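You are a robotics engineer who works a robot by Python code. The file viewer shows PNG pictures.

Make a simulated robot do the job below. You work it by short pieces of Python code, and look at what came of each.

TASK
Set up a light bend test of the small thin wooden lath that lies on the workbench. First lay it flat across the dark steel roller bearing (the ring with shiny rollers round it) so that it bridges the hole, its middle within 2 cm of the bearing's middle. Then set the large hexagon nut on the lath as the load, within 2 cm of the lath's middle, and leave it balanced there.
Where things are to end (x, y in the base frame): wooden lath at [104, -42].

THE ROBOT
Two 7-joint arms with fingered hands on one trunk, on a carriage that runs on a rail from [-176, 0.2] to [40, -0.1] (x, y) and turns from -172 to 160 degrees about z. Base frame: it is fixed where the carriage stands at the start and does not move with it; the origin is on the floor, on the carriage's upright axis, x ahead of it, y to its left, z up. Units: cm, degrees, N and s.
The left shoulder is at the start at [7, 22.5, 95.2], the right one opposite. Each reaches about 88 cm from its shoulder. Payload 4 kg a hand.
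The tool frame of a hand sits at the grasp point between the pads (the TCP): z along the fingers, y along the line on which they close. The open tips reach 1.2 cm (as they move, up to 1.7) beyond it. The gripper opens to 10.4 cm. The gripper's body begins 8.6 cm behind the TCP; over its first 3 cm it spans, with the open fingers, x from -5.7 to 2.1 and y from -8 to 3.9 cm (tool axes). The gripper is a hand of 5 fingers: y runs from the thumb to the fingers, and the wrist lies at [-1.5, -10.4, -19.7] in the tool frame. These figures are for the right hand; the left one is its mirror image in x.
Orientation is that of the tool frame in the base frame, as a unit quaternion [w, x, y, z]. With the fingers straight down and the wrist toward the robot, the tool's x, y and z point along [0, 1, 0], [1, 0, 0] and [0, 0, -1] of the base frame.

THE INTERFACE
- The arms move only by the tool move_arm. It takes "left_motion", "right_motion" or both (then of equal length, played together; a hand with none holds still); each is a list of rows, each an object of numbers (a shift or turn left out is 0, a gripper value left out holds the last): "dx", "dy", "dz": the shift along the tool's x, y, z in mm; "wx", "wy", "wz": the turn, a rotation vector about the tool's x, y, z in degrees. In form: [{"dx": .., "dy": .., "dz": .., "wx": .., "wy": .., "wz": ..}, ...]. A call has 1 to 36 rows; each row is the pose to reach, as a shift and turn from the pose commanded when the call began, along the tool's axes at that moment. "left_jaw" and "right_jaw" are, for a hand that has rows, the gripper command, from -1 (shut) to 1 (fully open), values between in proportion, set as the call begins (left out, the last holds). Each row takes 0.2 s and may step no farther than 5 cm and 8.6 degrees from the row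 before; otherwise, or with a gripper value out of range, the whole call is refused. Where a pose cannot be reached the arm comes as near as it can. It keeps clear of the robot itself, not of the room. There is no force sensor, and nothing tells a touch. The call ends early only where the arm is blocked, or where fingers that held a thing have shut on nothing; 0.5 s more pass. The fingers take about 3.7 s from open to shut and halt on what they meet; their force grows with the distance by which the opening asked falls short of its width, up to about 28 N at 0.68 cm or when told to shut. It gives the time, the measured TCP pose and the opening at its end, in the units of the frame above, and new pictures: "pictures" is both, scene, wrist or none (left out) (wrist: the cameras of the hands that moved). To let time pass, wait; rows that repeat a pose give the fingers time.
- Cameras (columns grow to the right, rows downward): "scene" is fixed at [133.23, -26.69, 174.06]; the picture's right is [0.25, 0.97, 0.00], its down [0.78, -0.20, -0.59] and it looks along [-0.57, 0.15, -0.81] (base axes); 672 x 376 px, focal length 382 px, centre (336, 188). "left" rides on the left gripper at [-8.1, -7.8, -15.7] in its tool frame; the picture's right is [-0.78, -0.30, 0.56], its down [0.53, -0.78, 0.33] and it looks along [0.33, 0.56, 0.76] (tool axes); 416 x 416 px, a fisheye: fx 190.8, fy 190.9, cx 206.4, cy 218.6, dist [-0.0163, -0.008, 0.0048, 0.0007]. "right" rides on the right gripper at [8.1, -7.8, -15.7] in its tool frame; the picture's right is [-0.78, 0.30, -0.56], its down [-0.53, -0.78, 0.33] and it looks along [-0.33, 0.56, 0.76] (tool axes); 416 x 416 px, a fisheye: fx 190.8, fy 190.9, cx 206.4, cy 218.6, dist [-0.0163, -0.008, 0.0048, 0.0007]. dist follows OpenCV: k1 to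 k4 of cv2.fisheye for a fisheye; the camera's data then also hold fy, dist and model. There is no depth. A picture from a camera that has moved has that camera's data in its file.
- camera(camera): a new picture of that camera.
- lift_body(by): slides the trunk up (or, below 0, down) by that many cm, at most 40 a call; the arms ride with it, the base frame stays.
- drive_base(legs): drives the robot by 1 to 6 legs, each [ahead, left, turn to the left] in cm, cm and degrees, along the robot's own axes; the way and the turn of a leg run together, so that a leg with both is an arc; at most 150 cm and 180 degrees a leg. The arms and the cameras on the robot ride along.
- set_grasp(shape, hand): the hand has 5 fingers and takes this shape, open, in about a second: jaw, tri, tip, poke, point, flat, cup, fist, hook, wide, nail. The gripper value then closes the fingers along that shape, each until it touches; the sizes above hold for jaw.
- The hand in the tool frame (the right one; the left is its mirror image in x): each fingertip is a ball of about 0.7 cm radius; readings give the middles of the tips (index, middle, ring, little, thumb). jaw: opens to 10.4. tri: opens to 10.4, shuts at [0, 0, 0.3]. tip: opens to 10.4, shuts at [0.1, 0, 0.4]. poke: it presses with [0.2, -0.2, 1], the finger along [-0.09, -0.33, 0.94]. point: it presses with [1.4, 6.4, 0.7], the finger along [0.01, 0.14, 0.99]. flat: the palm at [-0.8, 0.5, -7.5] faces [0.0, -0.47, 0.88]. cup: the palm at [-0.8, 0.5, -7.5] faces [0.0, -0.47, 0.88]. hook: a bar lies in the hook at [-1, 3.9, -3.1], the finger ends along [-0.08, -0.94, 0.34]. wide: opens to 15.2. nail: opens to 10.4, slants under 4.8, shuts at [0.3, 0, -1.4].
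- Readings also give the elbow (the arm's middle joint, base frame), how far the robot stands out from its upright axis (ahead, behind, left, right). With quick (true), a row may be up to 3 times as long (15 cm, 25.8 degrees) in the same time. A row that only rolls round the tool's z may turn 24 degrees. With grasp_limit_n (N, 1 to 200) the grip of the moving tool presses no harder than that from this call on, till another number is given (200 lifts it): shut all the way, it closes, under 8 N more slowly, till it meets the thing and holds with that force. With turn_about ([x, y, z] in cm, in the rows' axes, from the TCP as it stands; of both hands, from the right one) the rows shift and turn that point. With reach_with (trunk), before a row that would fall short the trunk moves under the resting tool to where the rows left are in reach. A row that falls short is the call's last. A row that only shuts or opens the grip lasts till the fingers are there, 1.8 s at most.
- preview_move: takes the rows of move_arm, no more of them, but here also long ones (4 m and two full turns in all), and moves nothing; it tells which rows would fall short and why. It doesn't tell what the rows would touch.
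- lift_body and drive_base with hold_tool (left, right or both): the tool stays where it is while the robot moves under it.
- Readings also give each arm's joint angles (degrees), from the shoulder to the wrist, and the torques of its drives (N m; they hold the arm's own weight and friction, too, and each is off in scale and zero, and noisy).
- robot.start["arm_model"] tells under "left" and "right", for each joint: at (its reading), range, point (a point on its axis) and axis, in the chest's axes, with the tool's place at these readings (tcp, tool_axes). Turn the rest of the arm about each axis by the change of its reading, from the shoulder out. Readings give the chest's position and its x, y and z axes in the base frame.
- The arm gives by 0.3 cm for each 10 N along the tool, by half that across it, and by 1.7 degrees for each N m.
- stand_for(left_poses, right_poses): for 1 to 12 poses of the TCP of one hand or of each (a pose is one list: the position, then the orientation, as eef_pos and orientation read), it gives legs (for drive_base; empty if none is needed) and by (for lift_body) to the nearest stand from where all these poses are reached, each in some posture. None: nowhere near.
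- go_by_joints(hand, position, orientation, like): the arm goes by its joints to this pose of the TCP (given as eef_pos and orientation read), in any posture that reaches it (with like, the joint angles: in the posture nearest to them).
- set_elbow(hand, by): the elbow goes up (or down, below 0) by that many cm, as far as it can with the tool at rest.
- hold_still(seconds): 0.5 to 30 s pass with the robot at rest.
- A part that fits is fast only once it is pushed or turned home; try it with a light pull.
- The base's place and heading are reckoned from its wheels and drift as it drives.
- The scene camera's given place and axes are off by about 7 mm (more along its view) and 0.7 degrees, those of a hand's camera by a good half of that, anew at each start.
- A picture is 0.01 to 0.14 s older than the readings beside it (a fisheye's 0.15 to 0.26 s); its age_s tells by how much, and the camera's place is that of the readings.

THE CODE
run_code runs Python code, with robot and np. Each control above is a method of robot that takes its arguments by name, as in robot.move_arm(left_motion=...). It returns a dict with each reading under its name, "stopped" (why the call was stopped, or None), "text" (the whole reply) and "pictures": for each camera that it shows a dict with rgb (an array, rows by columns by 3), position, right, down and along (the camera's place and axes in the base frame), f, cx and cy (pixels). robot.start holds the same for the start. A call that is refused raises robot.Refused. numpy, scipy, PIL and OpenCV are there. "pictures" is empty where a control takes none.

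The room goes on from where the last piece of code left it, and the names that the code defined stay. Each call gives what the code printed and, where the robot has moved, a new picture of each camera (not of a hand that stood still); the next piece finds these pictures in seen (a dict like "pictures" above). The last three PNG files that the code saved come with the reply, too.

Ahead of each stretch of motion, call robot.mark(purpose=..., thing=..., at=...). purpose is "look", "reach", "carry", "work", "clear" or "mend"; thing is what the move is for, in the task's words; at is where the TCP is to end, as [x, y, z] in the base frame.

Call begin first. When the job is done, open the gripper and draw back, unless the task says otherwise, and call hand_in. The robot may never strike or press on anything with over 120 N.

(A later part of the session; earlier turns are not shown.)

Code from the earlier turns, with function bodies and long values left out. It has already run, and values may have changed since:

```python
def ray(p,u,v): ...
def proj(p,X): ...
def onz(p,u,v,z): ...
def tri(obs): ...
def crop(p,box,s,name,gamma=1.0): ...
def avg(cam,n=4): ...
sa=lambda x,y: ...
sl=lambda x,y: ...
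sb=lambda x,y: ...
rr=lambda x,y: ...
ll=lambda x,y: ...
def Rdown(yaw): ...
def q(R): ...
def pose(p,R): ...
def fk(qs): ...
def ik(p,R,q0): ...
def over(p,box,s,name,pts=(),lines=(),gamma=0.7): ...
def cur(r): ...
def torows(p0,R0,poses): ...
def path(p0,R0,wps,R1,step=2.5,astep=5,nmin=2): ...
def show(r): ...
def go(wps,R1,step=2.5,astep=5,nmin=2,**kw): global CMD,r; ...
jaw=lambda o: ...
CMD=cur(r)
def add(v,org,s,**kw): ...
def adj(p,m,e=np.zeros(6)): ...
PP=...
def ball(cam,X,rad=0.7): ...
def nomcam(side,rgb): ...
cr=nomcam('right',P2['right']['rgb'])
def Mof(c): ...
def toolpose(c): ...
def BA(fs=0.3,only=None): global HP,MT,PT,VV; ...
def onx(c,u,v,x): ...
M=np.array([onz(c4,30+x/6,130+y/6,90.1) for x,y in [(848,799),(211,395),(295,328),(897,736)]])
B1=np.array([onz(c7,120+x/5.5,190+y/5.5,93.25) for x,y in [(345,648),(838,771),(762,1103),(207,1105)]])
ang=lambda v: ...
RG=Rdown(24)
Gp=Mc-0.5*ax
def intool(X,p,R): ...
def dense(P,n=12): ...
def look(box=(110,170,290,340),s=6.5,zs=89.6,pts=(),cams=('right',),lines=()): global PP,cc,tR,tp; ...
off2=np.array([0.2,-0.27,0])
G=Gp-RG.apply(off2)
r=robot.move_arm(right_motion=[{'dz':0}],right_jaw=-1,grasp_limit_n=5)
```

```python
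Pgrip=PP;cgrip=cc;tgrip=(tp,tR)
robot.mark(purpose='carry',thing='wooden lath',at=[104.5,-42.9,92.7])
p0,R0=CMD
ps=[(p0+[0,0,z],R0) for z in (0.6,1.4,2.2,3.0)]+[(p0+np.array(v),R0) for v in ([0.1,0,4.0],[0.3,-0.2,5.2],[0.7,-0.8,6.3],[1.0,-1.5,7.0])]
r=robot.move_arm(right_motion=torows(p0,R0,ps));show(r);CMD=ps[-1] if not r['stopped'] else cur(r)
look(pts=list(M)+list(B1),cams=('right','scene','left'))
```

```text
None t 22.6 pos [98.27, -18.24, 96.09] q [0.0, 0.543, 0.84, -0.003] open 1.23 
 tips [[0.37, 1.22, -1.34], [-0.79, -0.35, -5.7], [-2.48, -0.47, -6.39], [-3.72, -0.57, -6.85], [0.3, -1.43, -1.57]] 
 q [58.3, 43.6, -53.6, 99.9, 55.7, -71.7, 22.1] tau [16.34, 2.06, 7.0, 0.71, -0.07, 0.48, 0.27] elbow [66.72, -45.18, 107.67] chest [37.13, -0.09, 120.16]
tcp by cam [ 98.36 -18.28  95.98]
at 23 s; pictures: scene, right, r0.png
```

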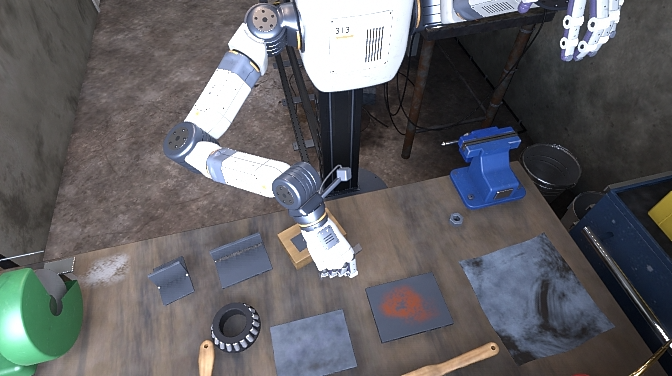

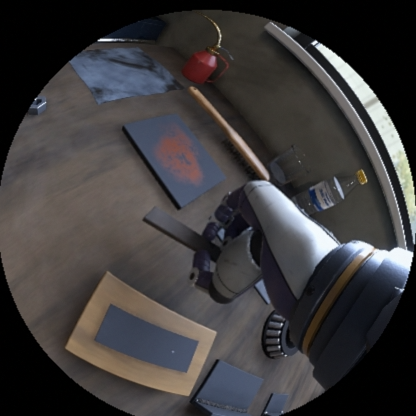

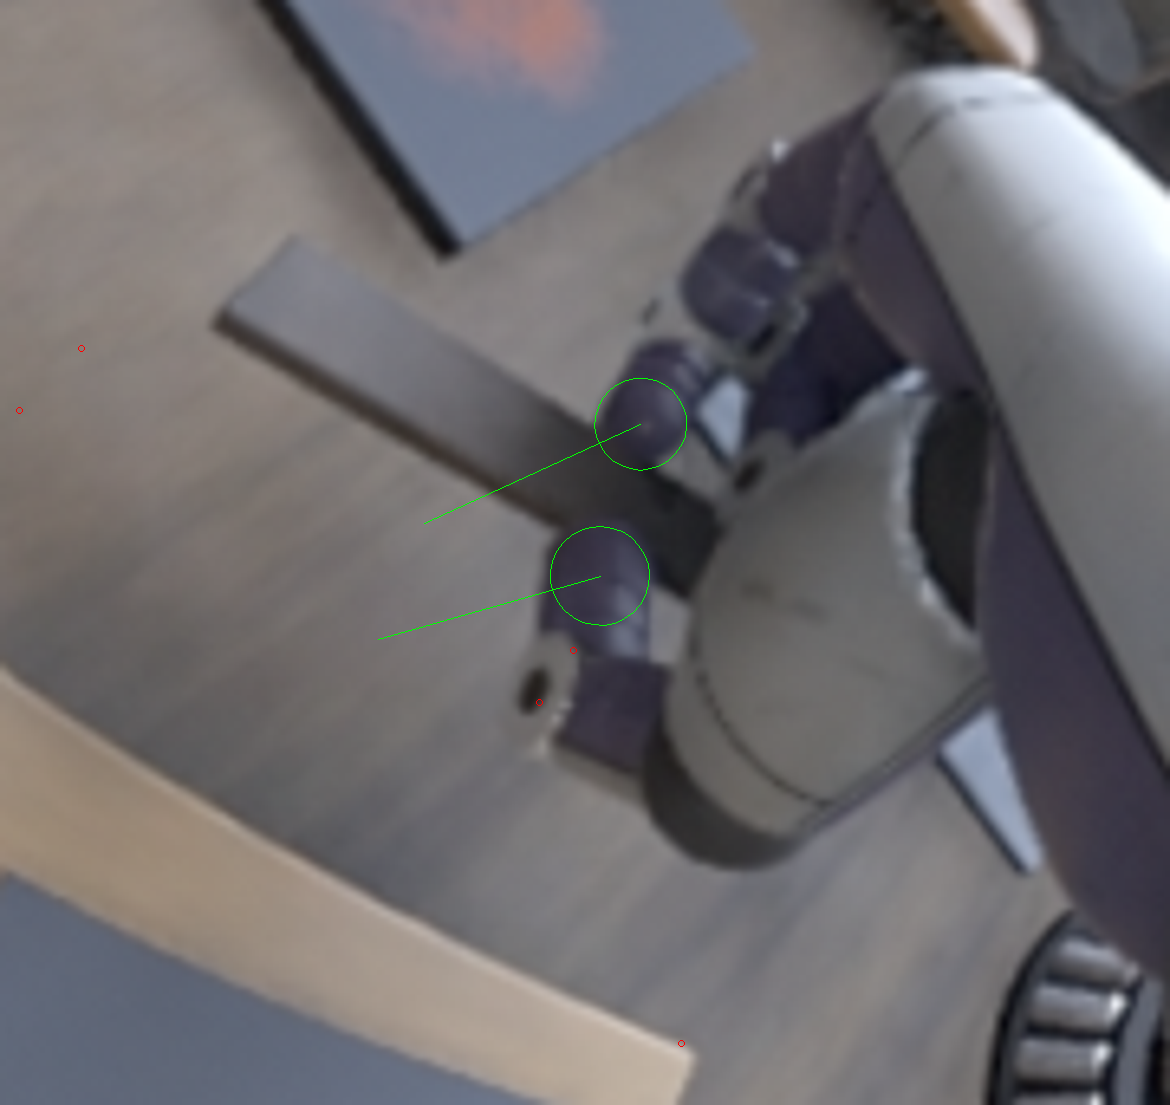

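```python
ct=adj(cr,MT['right'])
E=np.array([onz(ct,110+x/6.5,170+y/6.5,-1.05) for x,y in [(222,308),(298,235),(540,508),(590,428),(715,505)]]);print(E)
print('brush hole',tri([(VV['s'],206,346.3),(VV['l2'],360+373/13,125+450/13)]))
circ=lambda c,rad,n=48:[np.array(c)+[rad*np.cos(t),rad*np.sin(t),0] for t in np.linspace(0,2*np.pi,n)]
Bc=PT['brg'].copy()
over(VV['r3'],(225,298,300,373),13,'r1.png',lines=[circ(Bc,2.85),circ(Bc,4.15)])
sn=dict(VV['s']);sn['rgb']=PP['scene']['rgb']
over(sn,(200,293,270,363),13,'s_a.png',lines=[circ(Bc,2.85),circ(Bc,4.15)])
```

```text
[[ 6.64 -0.72 -1.05]
 [ 6.24  0.89 -1.05]
 [ 1.31 -0.73 -1.05]
 [ 1.01  0.85 -1.05]
 [-1.5   0.89 -1.05]]
brush hole (array([107.02, -48.52,  91.1 ]), [0.008026372442473478, 0.008026372442471282])
at 23 s; pictures: r1.png, s_a.png
```

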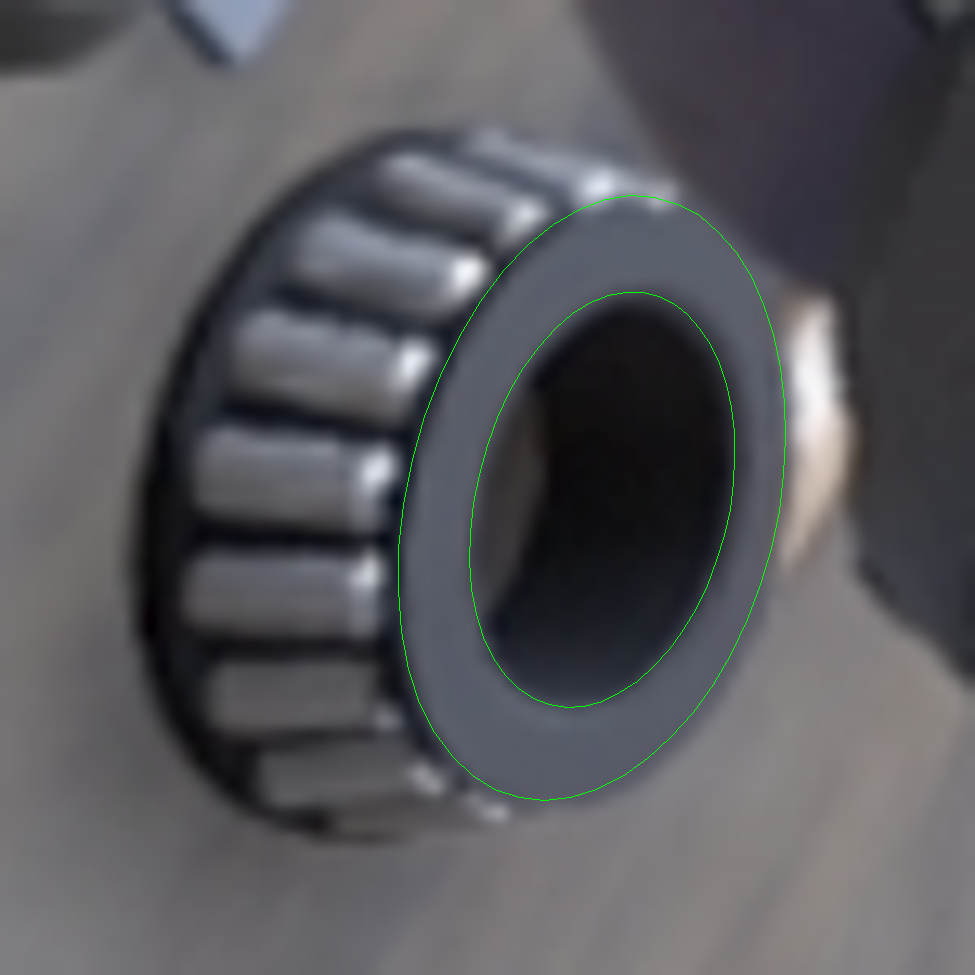

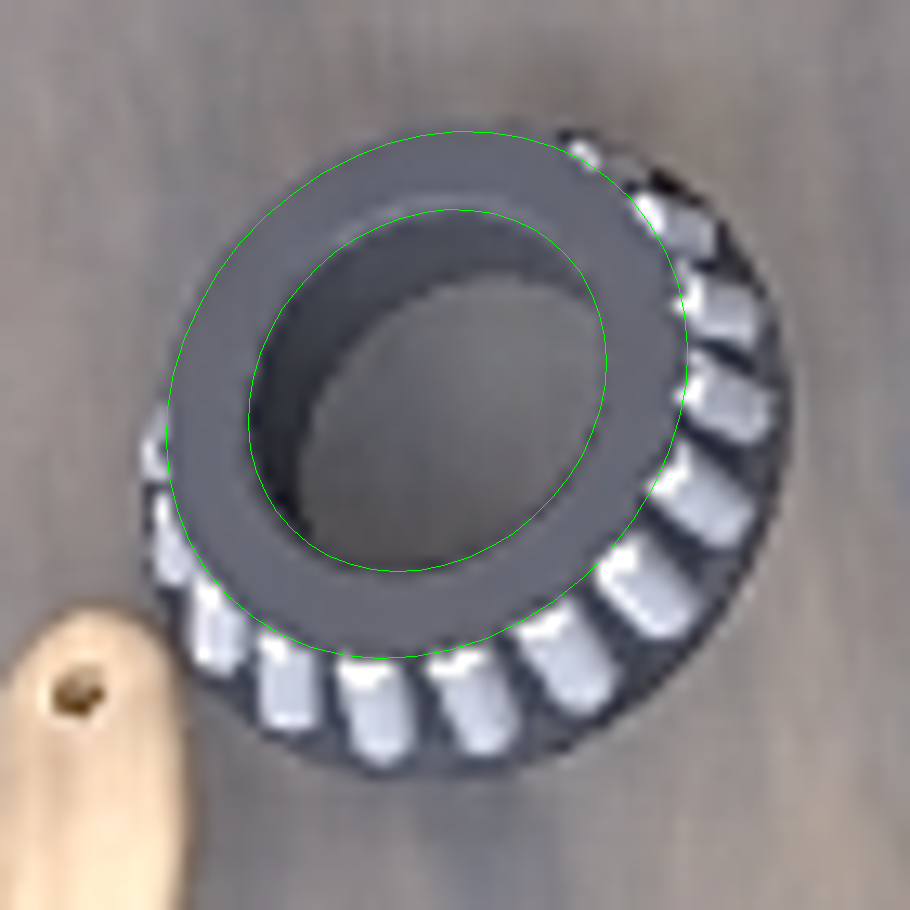

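```python
lt=np.array([0.64,0.03,0]);T=Bc-RG.apply(lt);print(T)
robot.mark(purpose='carry',thing='wooden lath',at=[float(T[0]),float(T[1]),92.5])
go([[102,-30,97],[T[0]-0.1,T[1]+1.2,96],[T[0],T[1],93.5]],RG,step=3.2)
look(box=(120,180,280,330),s=7,zs=93.0,lines=[circ(Bc,2.85),circ(Bc,4.15)],cams=('right','scene','left'))
```

```text
[104.49 -42.9   93.03]
None t 25.7 pos [104.28, -42.94, 93.72] q [0.0, 0.543, 0.84, -0.003] open 1.22 
 tips [[0.37, 1.22, -1.34], [-0.79, -0.35, -5.7], [-2.48, -0.47, -6.39], [-3.72, -0.57, -6.85], [0.3, -1.43, -1.57]] 
 q [58.3, 52.0, -45.1, 64.8, 78.4, -63.8, -23.2] tau [15.66, 5.68, 6.1, 2.25, 0.36, 0.65, 0.32] elbow [63.48, -48.47, 110.18] chest [37.13, -0.08, 120.11]
 err [-0.21 -0.04  0.22] [-0.29  0.19  0.24]
tcp by cam [104.33 -42.88  93.56]
at 26 s; pictures: scene, right, r0.png
```

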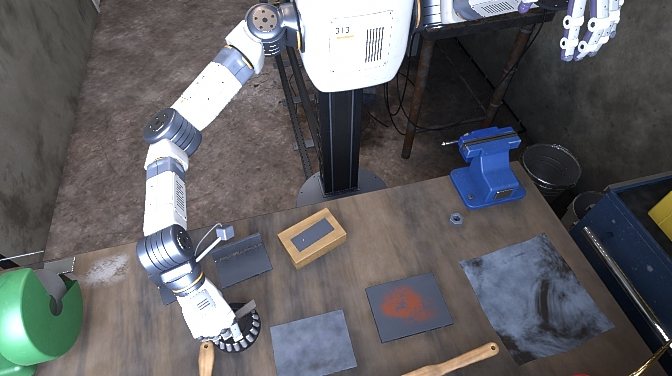

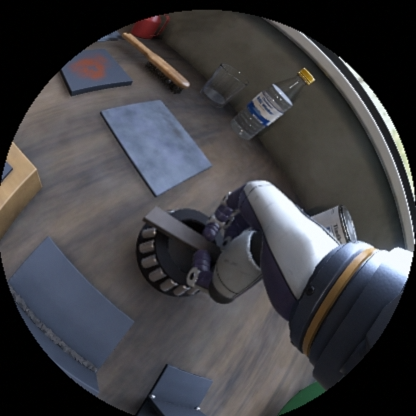

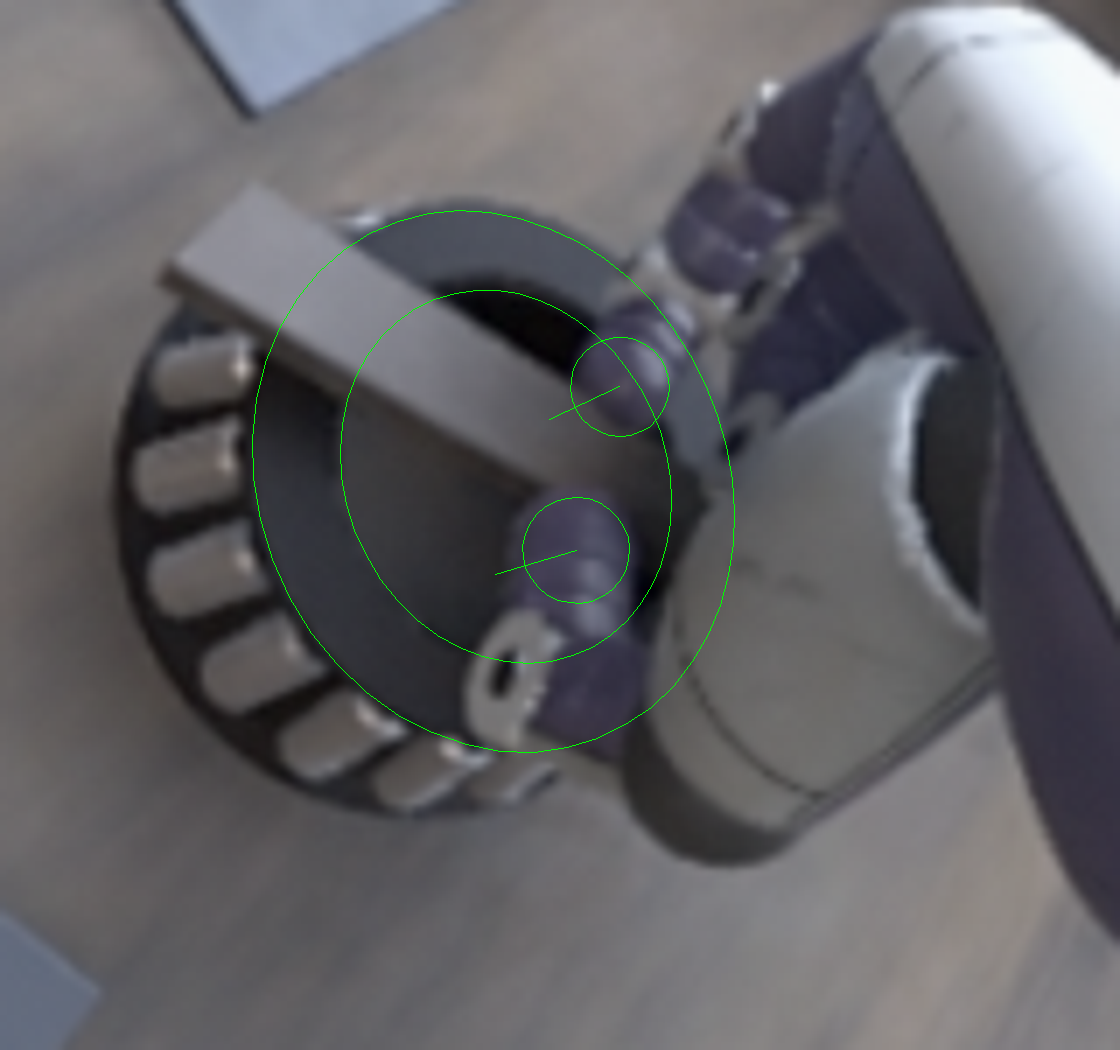

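```python
T2=T+RG.apply([0,0.25,0])
go([[T2[0],T2[1],92.45]],RG,step=0.5)
look(box=(120,180,280,330),s=7,zs=93.0,lines=[circ(Bc,2.85),circ(Bc,4.15)])
```

```text
None t 26.8 pos [104.52, -42.86, 92.86] q [0.001, 0.543, 0.84, -0.002] open 1.31 
 tips [[0.43, 1.13, -1.58], [-0.79, -0.35, -5.7], [-2.48, -0.47, -6.39], [-3.72, -0.57, -6.85], [0.3, -1.43, -1.57]] 
 q [57.9, 51.2, -45.1, 63.3, 78.2, -62.8, -24.2] tau [15.2, 5.26, 5.33, 0.25, 0.28, 0.54, 0.28] elbow [63.75, -48.13, 109.58] chest [37.07, 0.01, 120.13]
 err [-0.2  -0.07  0.41] [-0.25  0.03  0.24]
tcp by cam [104.58 -42.73  92.87]
at 27 s; pictures: scene, right, r0.png
```

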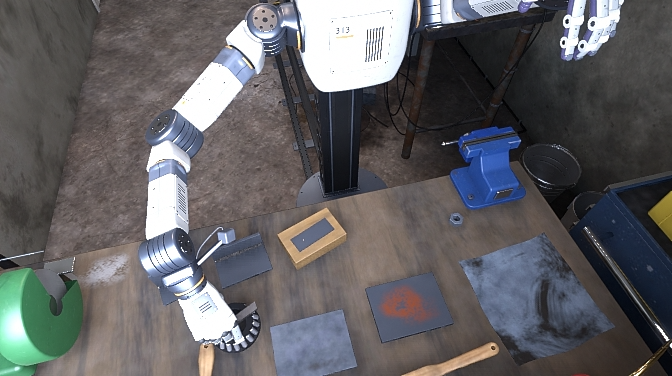

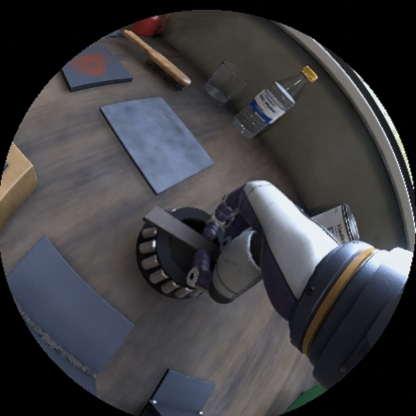

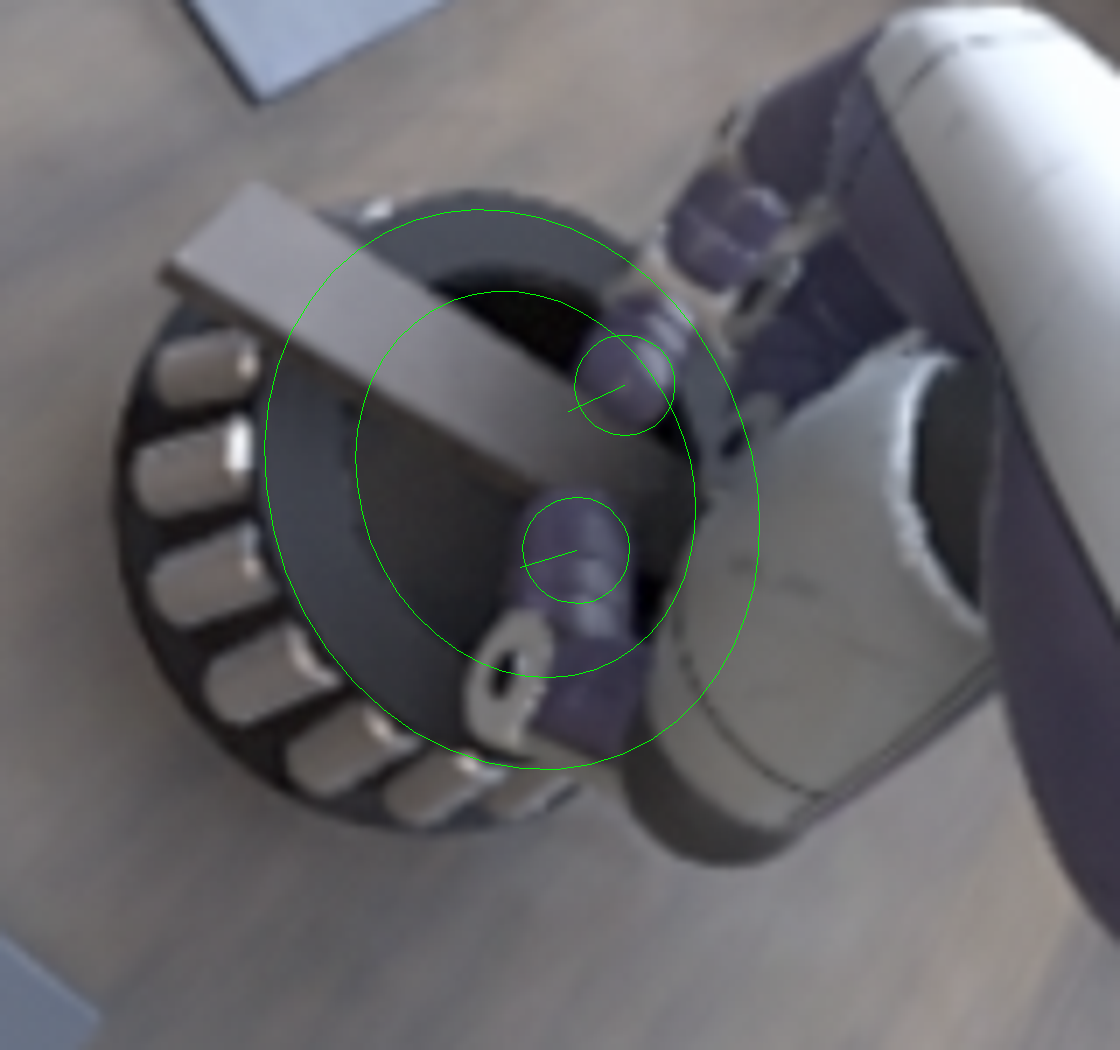

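```python
robot.mark(purpose='clear',thing='wooden lath',at=[104.3,-41.5,98])
r=robot.move_arm(right_motion=[{'dz':0}],right_jaw=jaw(2.8));show(r)
look(box=(120,180,280,330),s=7,zs=93.0,lines=[circ(Bc,2.85),circ(Bc,4.15)])
```

```text
None t 28.2 pos [104.45, -42.88, 92.75] q [0.0, 0.543, 0.84, -0.003] open 3.1 
 tips [[0.21, 2.05, -1.45], [-0.78, -0.39, -4.78], [-2.55, -0.65, -5.71], [-3.7, -0.8, -6.24], [0.11, -2.3, -1.61]] 
 q [57.8, 51.2, -45.1, 63.4, 78.3, -62.9, -24.2] tau [16.77, 4.33, 5.46, 1.3, 0.49, 1.07, 0.4] elbow [64.2, -48.17, 109.23] chest [37.05, -0.02, 120.12]
tcp by cam [104.5  -42.87  92.69]
at 28 s; pictures: scene, right, r0.png
```

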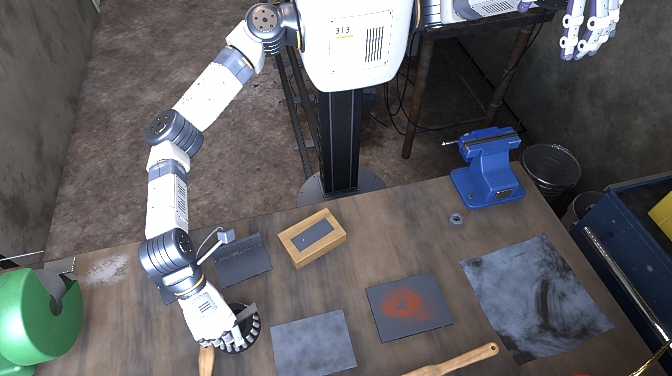

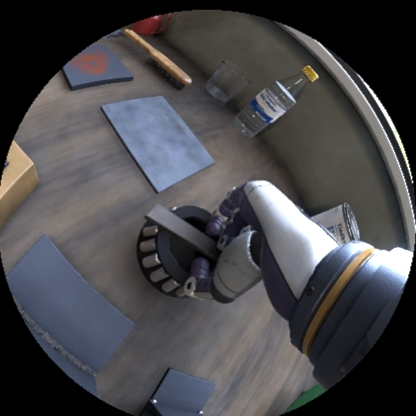

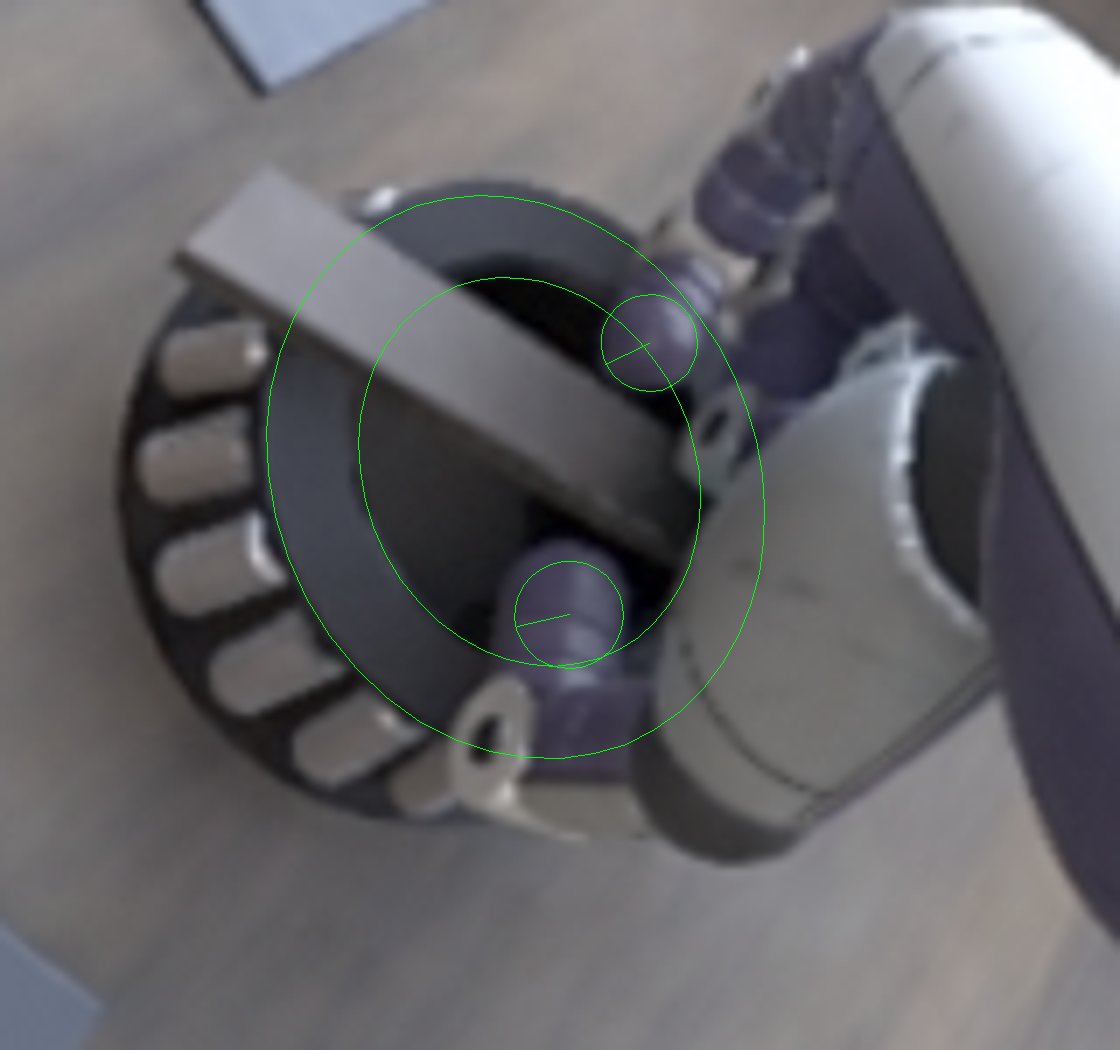

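```python
Prel=PP
go([[T2[0],T2[1],95],[T2[0]-0.2,T2[1]+0.8,98]],RG,step=2.2)
P8={c:avg(c) for c in ['right','scene']};R8=r
RN=Rdown(51);Nc=PT['nut'].copy();GN=Nc-RN.apply([0.25,-0.05,0])
if not r['stopped']:
    robot.mark(purpose='reach',thing='large hexagon nut',at=[float(GN[0]),float(GN[1]),89.2])
    go([[100,-20,101],[93.5,7,99.5],[GN[0],GN[1],94.0]],RN,step=4.4)
    look(box=(110,180,270,340),s=6.5,pts=[Nc],cams=('right','scene','left'))
    P9=PP;sn=dict(VV['s']);sn['rgb']=PP['scene']['rgb']
    over(sn,(200,290,275,365),13,'s_a.png',lines=[circ(Bc,2.85),circ(Bc,4.15)],pts=[Bc])
    c8=adj(P8['right'],MT['right']);over(c8,(115,195,235,315),9,'r1.png',lines=[circ(Bc,2.85),circ(Bc,4.15)],pts=[Bc])
```

```text
None t 29.5 pos [104.35, -41.94, 98.11] q [0.0, 0.543, 0.84, -0.003] open 2.82 
 tips [[0.18, 2.07, -1.42], [-0.79, -0.4, -4.74], [-2.57, -0.64, -5.55], [-3.65, -0.86, -6.29], [0.17, -2.22, -1.58]] 
 q [63.1, 52.9, -46.3, 67.4, 78.2, -67.9, -19.6] tau [16.96, 4.11, 6.09, 1.37, 0.36, 0.52, 0.21] elbow [63.92, -48.79, 111.74] chest [37.27, 0.07, 120.2]
 err [-0.17  0.05  0.11] [-0.29  0.19  0.24]
None t 34.2 pos [91.66, 14.05, 94.0] q [-0.001, 0.335, 0.942, -0.002] open 2.82 
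 tips [[0.18, 2.07, -1.42], [-0.79, -0.4, -4.74], [-2.57, -0.64, -5.55], [-3.65, -0.86, -6.29], [0.17, -2.22, -1.58]] 
 q [64.2, 5.4, -68.3, 86.5, 48.9, -71.0, 21.6] tau [17.34, -2.42, 7.2, 2.4, -0.11, 0.6, 0.42] elbow [75.31, -24.01, 106.28] chest [37.28, 0.06, 120.24]
 err [-0.11 -0.07  0.  ] [-0.18  0.18 -0.15]
tcp by cam [91.76 14.1  94.01]
at 34 s; pictures: scene, right, r0.png, s_a.png, r1.png
```

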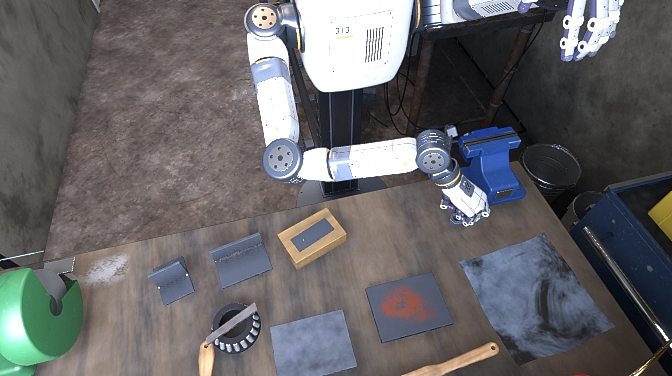

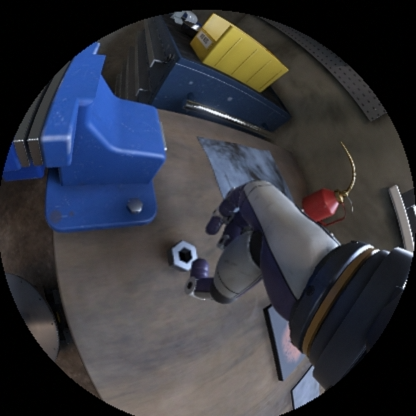

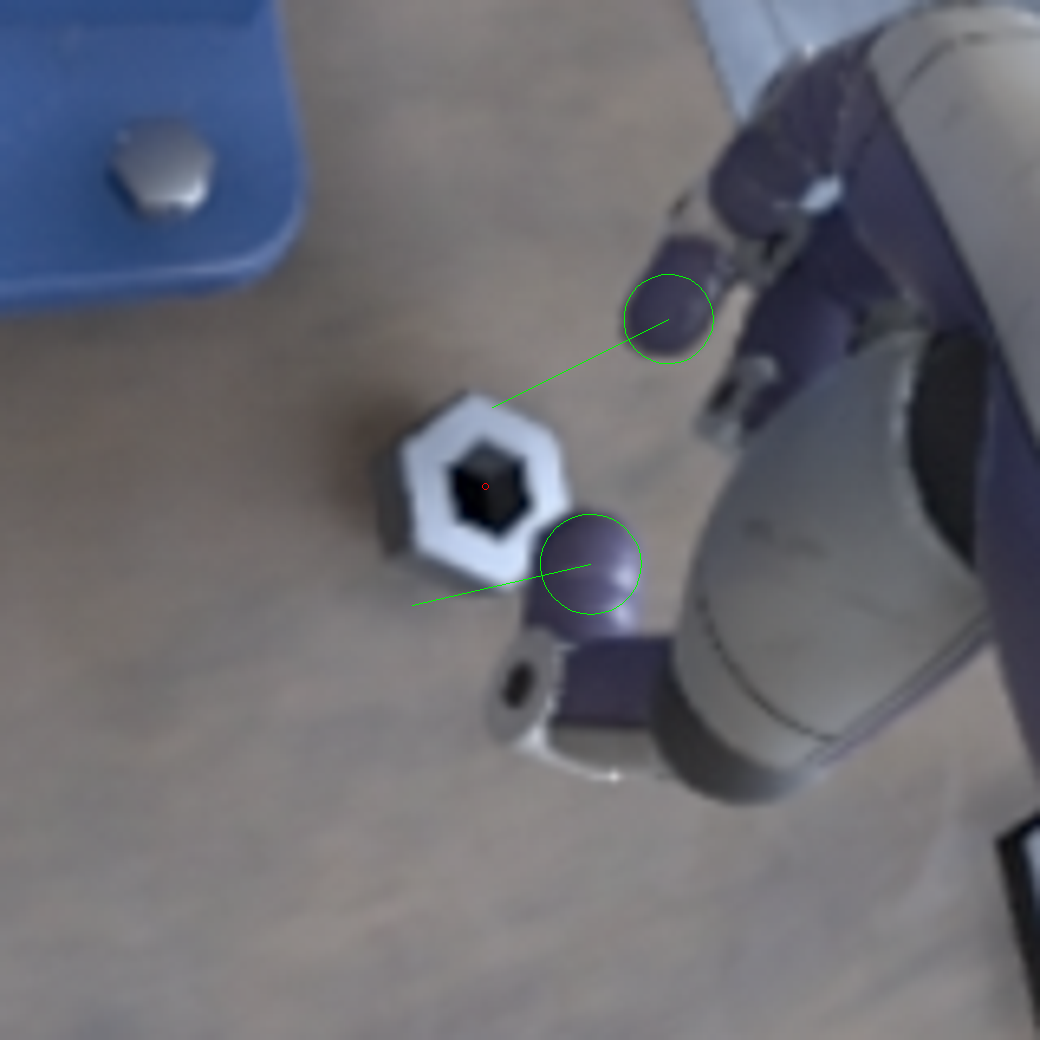

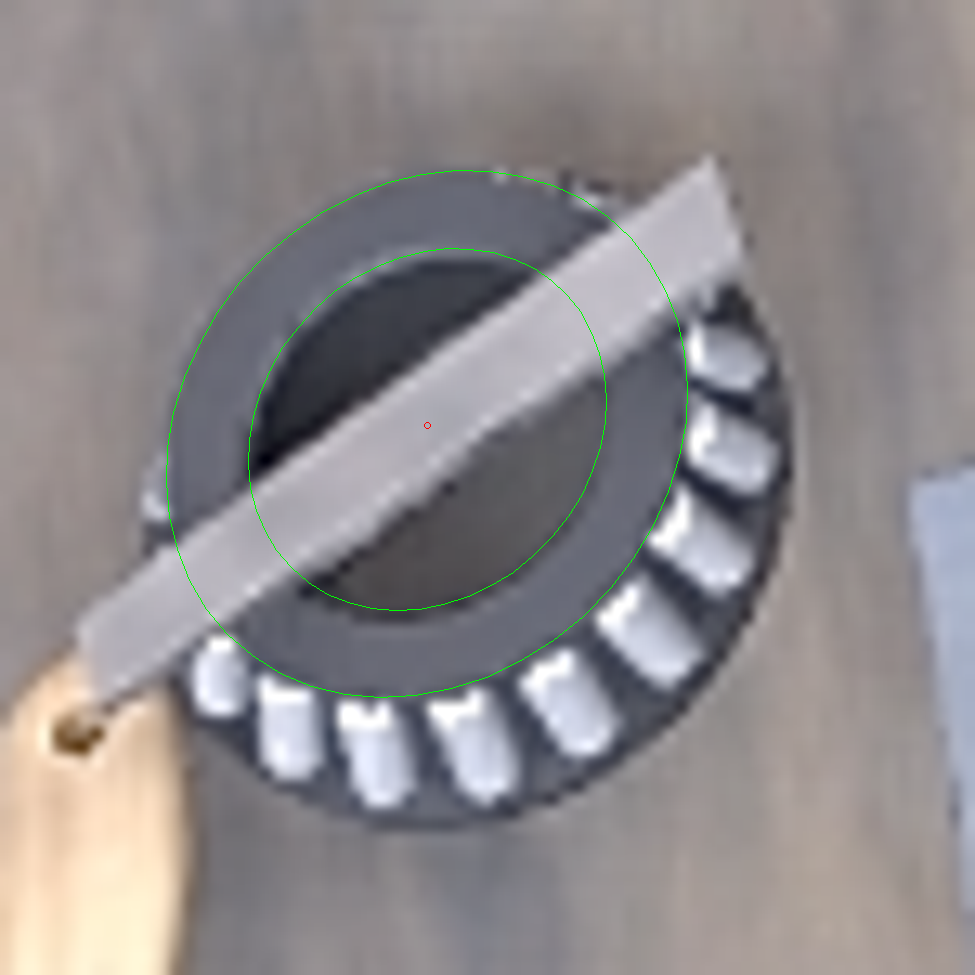

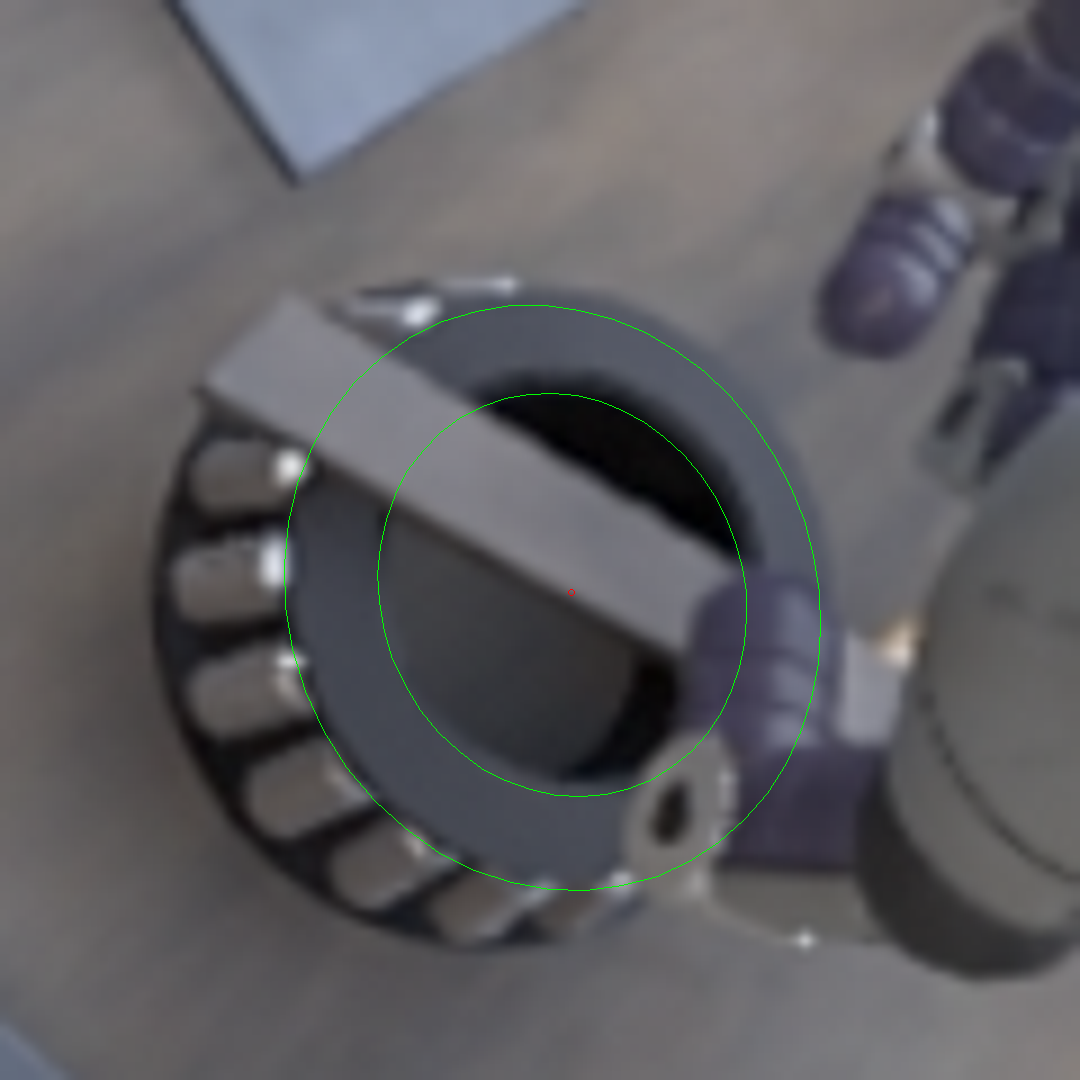

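```python
npx=[(110+x/6.5,180+y/6.5) for x,y in [(400,447),(474,391),(557,432),(572,521),(506,591),(418,545)]]
print(tri([(cc,110+488/6.5,180+488/6.5),(VV['s'],*sb(510,525))]))
for z in (91.0,91.3):
    N=np.array([onz(cc,*u,z) for u in npx]);m=N.mean(0);print(m,[(round(np.linalg.norm(n-m),2),round(ang(n-m))) for n in N])
N=np.array([onz(cc,*u,91.1) for u in npx]);Nc=N.mean(0)
for z in (89.4,89.6,89.8):print(z,[(proj(cc,np.r_[N[i][:2],z])-[110,180])*6.5 for i in (0,5)])
LB=np.array([onz(VV['s'],200+x/13,290+y/13,93.55) for x,y in [(72,622),(712,153),(748,250),(103,712)]]);Lm=LB.mean(0);print(LB,Lm,ang(LB[1]+LB[2]-LB[0]-LB[3]))
crel=adj(Prel['right'],MT['right'])
for c_,org,s_,pts in [(c8,(115,195),9,[(200,380),(292,292),(690,655),(740,570)]),(crel,(120,180),7,[(182,250),(266,164),(660,540),(670,425)])]:
    print(np.array([RG.inv().apply(onz(c_,org[0]+x/s_,org[1]+y/s_,93.55)-Lm) for x,y in pts]))
over(cc,(160,232,208,280),20,'r0.png',lines=[list(N)+[N[0]],[n-[0,0,1.5] for n in list(N)+[N[0]]]])
```

```text
(array([91.56, 14.19, 91.06]), [0.0022621957918238073, 0.0022621957918108546])
[91.62 14.2  91.  ] [(np.float64(1.82), 147), (np.float64(1.76), 84), (np.float64(1.85), 24), (np.float64(1.76), -31), (np.float64(1.86), -96), (np.float64(1.79), -156)]
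[91.45 14.17 91.3 ] [(np.float64(1.79), 147), (np.float64(1.74), 84), (np.float64(1.82), 24), (np.float64(1.74), -31), (np.float64(1.83), -96), (np.float64(1.77), -156)]
89.4 [array([362.56, 465.63]), array([379.04, 557.33])]
89.6 [array([366.72, 463.56]), array([383.36, 555.97])]
89.8 [array([370.94, 461.47]), array([387.75, 554.59])]
[[106.1  -47.87  93.55]
 [101.16 -37.25  93.55]
 [102.91 -36.88  93.55]
 [107.58 -47.47  93.55]] [104.44 -42.37  93.55] 114.39465196159239
[[ 6.06 -0.43  0.  ]
 [ 5.55  1.3   0.  ]
 [-1.65 -0.3   0.  ]
 [-1.92  1.22  0.  ]]
[[ 6.08 -0.54  0.  ]
 [ 5.7   1.22  0.  ]
 [-1.78 -0.43  0.  ]
 [-1.34  1.3   0.  ]]
at 34 s; pictures: r0.png
```

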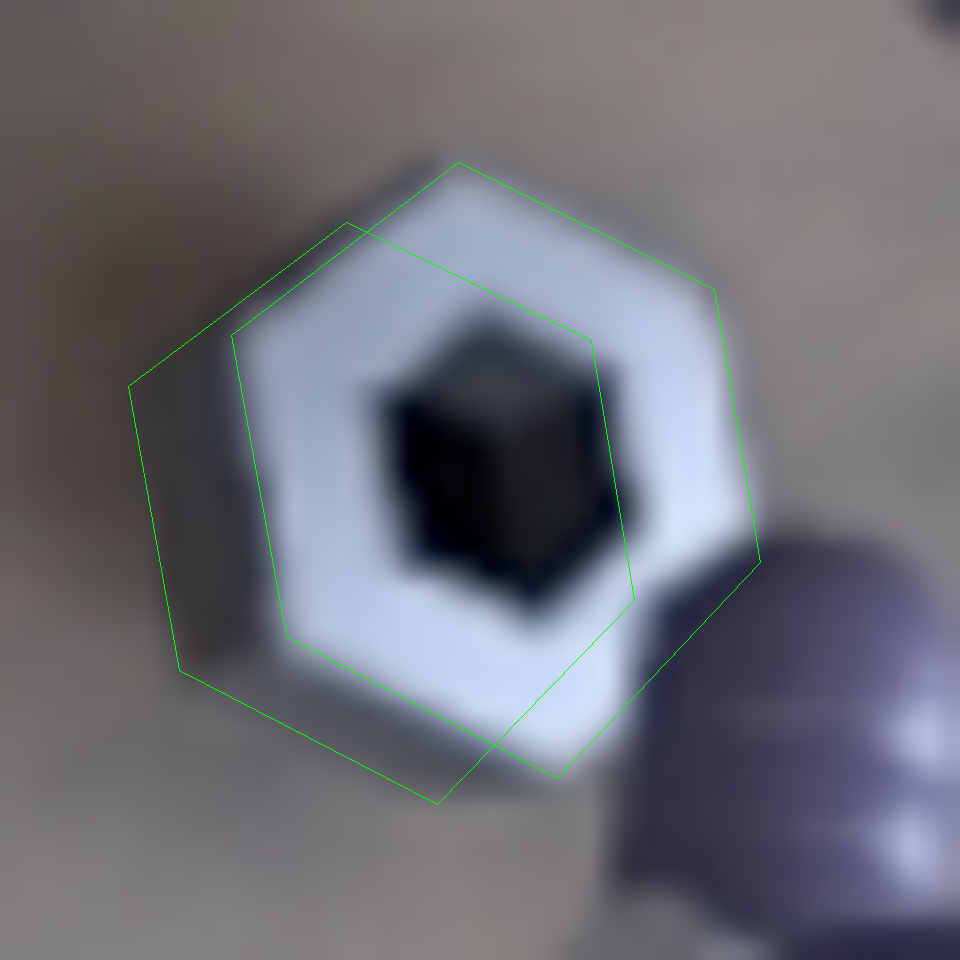

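```python
RN=Rdown(55);GN=np.array([91.57,14.19,0])-RN.apply([0.22,-0.05,0])
go([[GN[0],GN[1],90.3]],RN,step=0.9,right_jaw=jaw(4.3))
look(box=(140,190,270,320),s=8,lines=[list(N)+[N[0]]])
```

```text
None t 35.7 pos [91.66, 14.05, 90.5] q [0.0, 0.301, 0.954, -0.001] open 4.27 
 tips [[0.14, 2.93, -1.4], [-0.79, -0.4, -4.74], [-2.57, -0.64, -5.55], [-3.65, -0.86, -6.29], [0.11, -2.87, -1.55]] 
 q [61.9, 6.1, -70.5, 84.0, 50.1, -65.7, 16.2] tau [17.53, -2.98, 6.92, 1.55, 0.03, 0.7, 0.25] elbow [74.58, -24.35, 104.92] chest [37.03, -0.01, 120.25]
 err [-0.12 -0.05  0.2 ] [-0.11  0.03 -0.02]
tcp by cam [91.68 14.09 90.33]
at 36 s; pictures: scene, right, r0.png
```

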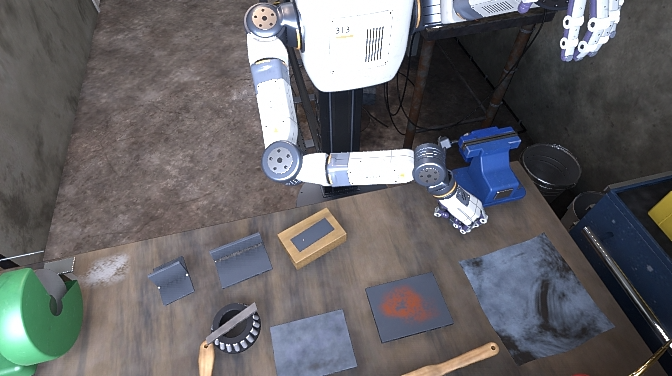

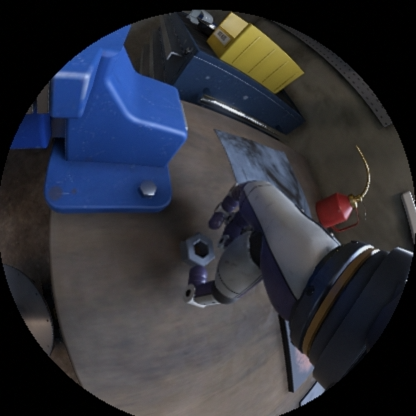

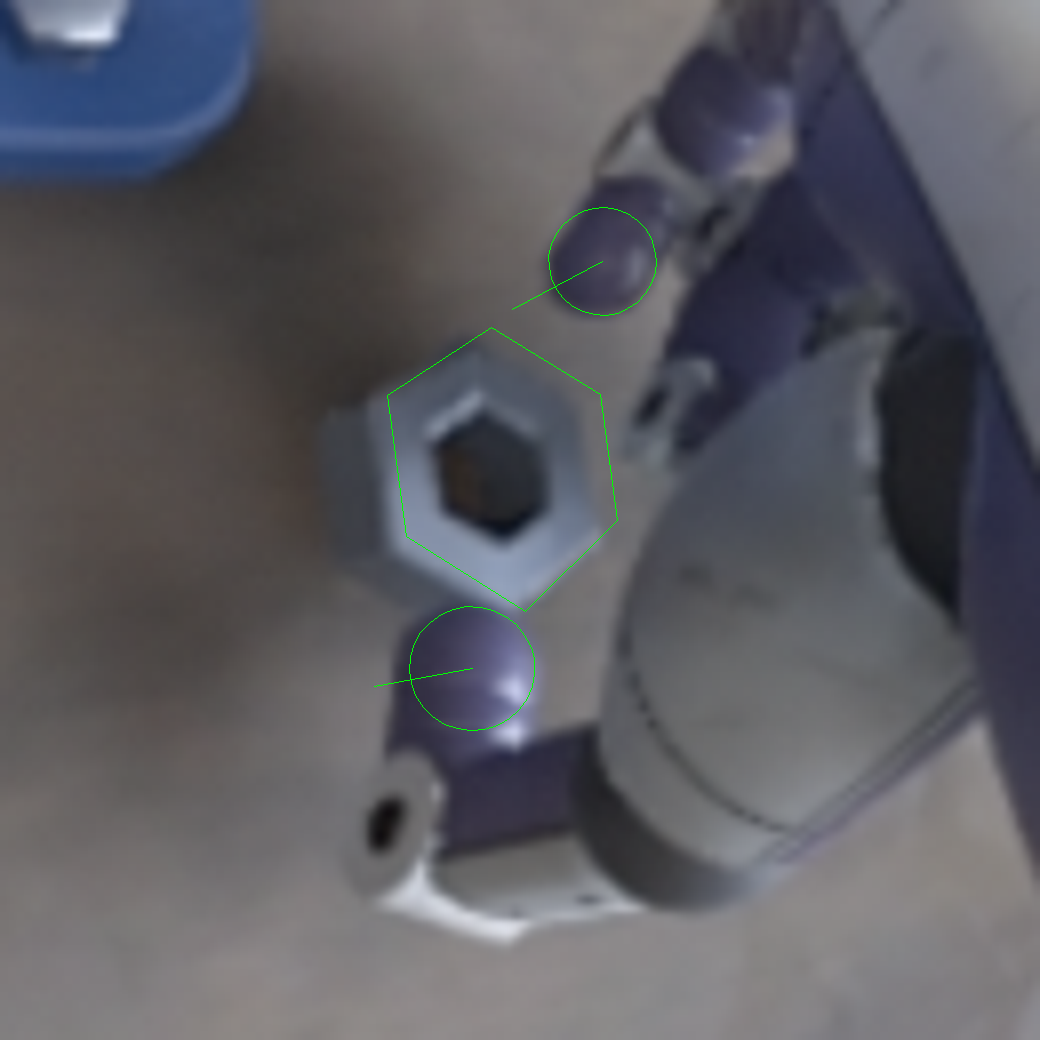

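```python
GN2=GN+RN.apply([0.08,-0.15,0])
go([[GN2[0],GN2[1],88.9]],RN,step=0.7)
if not r['stopped']:
    r=robot.move_arm(right_motion=[{'dz':0}],right_jaw=-1,grasp_limit_n=5);show(r)
look(box=(140,190,270,320),s=8,lines=[list(N)+[N[0]]])
Pn=PP;tn=(tp,tR)
```

```text
None t 36.8 pos [91.59, 14.24, 89.42] q [0.0, 0.3, 0.954, 0.002] open 4.26 
 tips [[0.14, 2.93, -1.4], [-0.79, -0.4, -4.74], [-2.57, -0.64, -5.55], [-3.65, -0.86, -6.29], [0.11, -2.87, -1.55]] 
 q [60.8, 6.2, -71.0, 83.6, 49.2, -64.5, 16.0] tau [14.26, -2.71, 5.1, 1.47, 0.2, -0.04, 0.16] elbow [73.89, -24.33, 104.39] chest [37.06, -0.04, 120.31]
 err [-0.04  0.21  0.52] [ 0.22 -0.07  0.09]
None t 38.2 pos [91.44, 14.07, 89.19] q [0.0, 0.3, 0.954, 0.001] open 3.19 
 tips [[0.23, 2.16, -1.34], [-0.78, -0.37, -5.25], [-2.43, -0.76, -6.01], [-3.63, -0.69, -6.56], [0.18, -2.52, -1.51]] 
 q [60.8, 6.3, -71.0, 83.7, 49.2, -64.5, 16.0] tau [15.41, -3.38, 4.49, 1.37, 0.12, 0.14, 0.23] elbow [73.89, -24.33, 104.39] chest [37.07, -0.04, 120.3]
tcp by cam [91.7  14.09 89.18]
at 38 s; pictures: scene, right, r0.png
```

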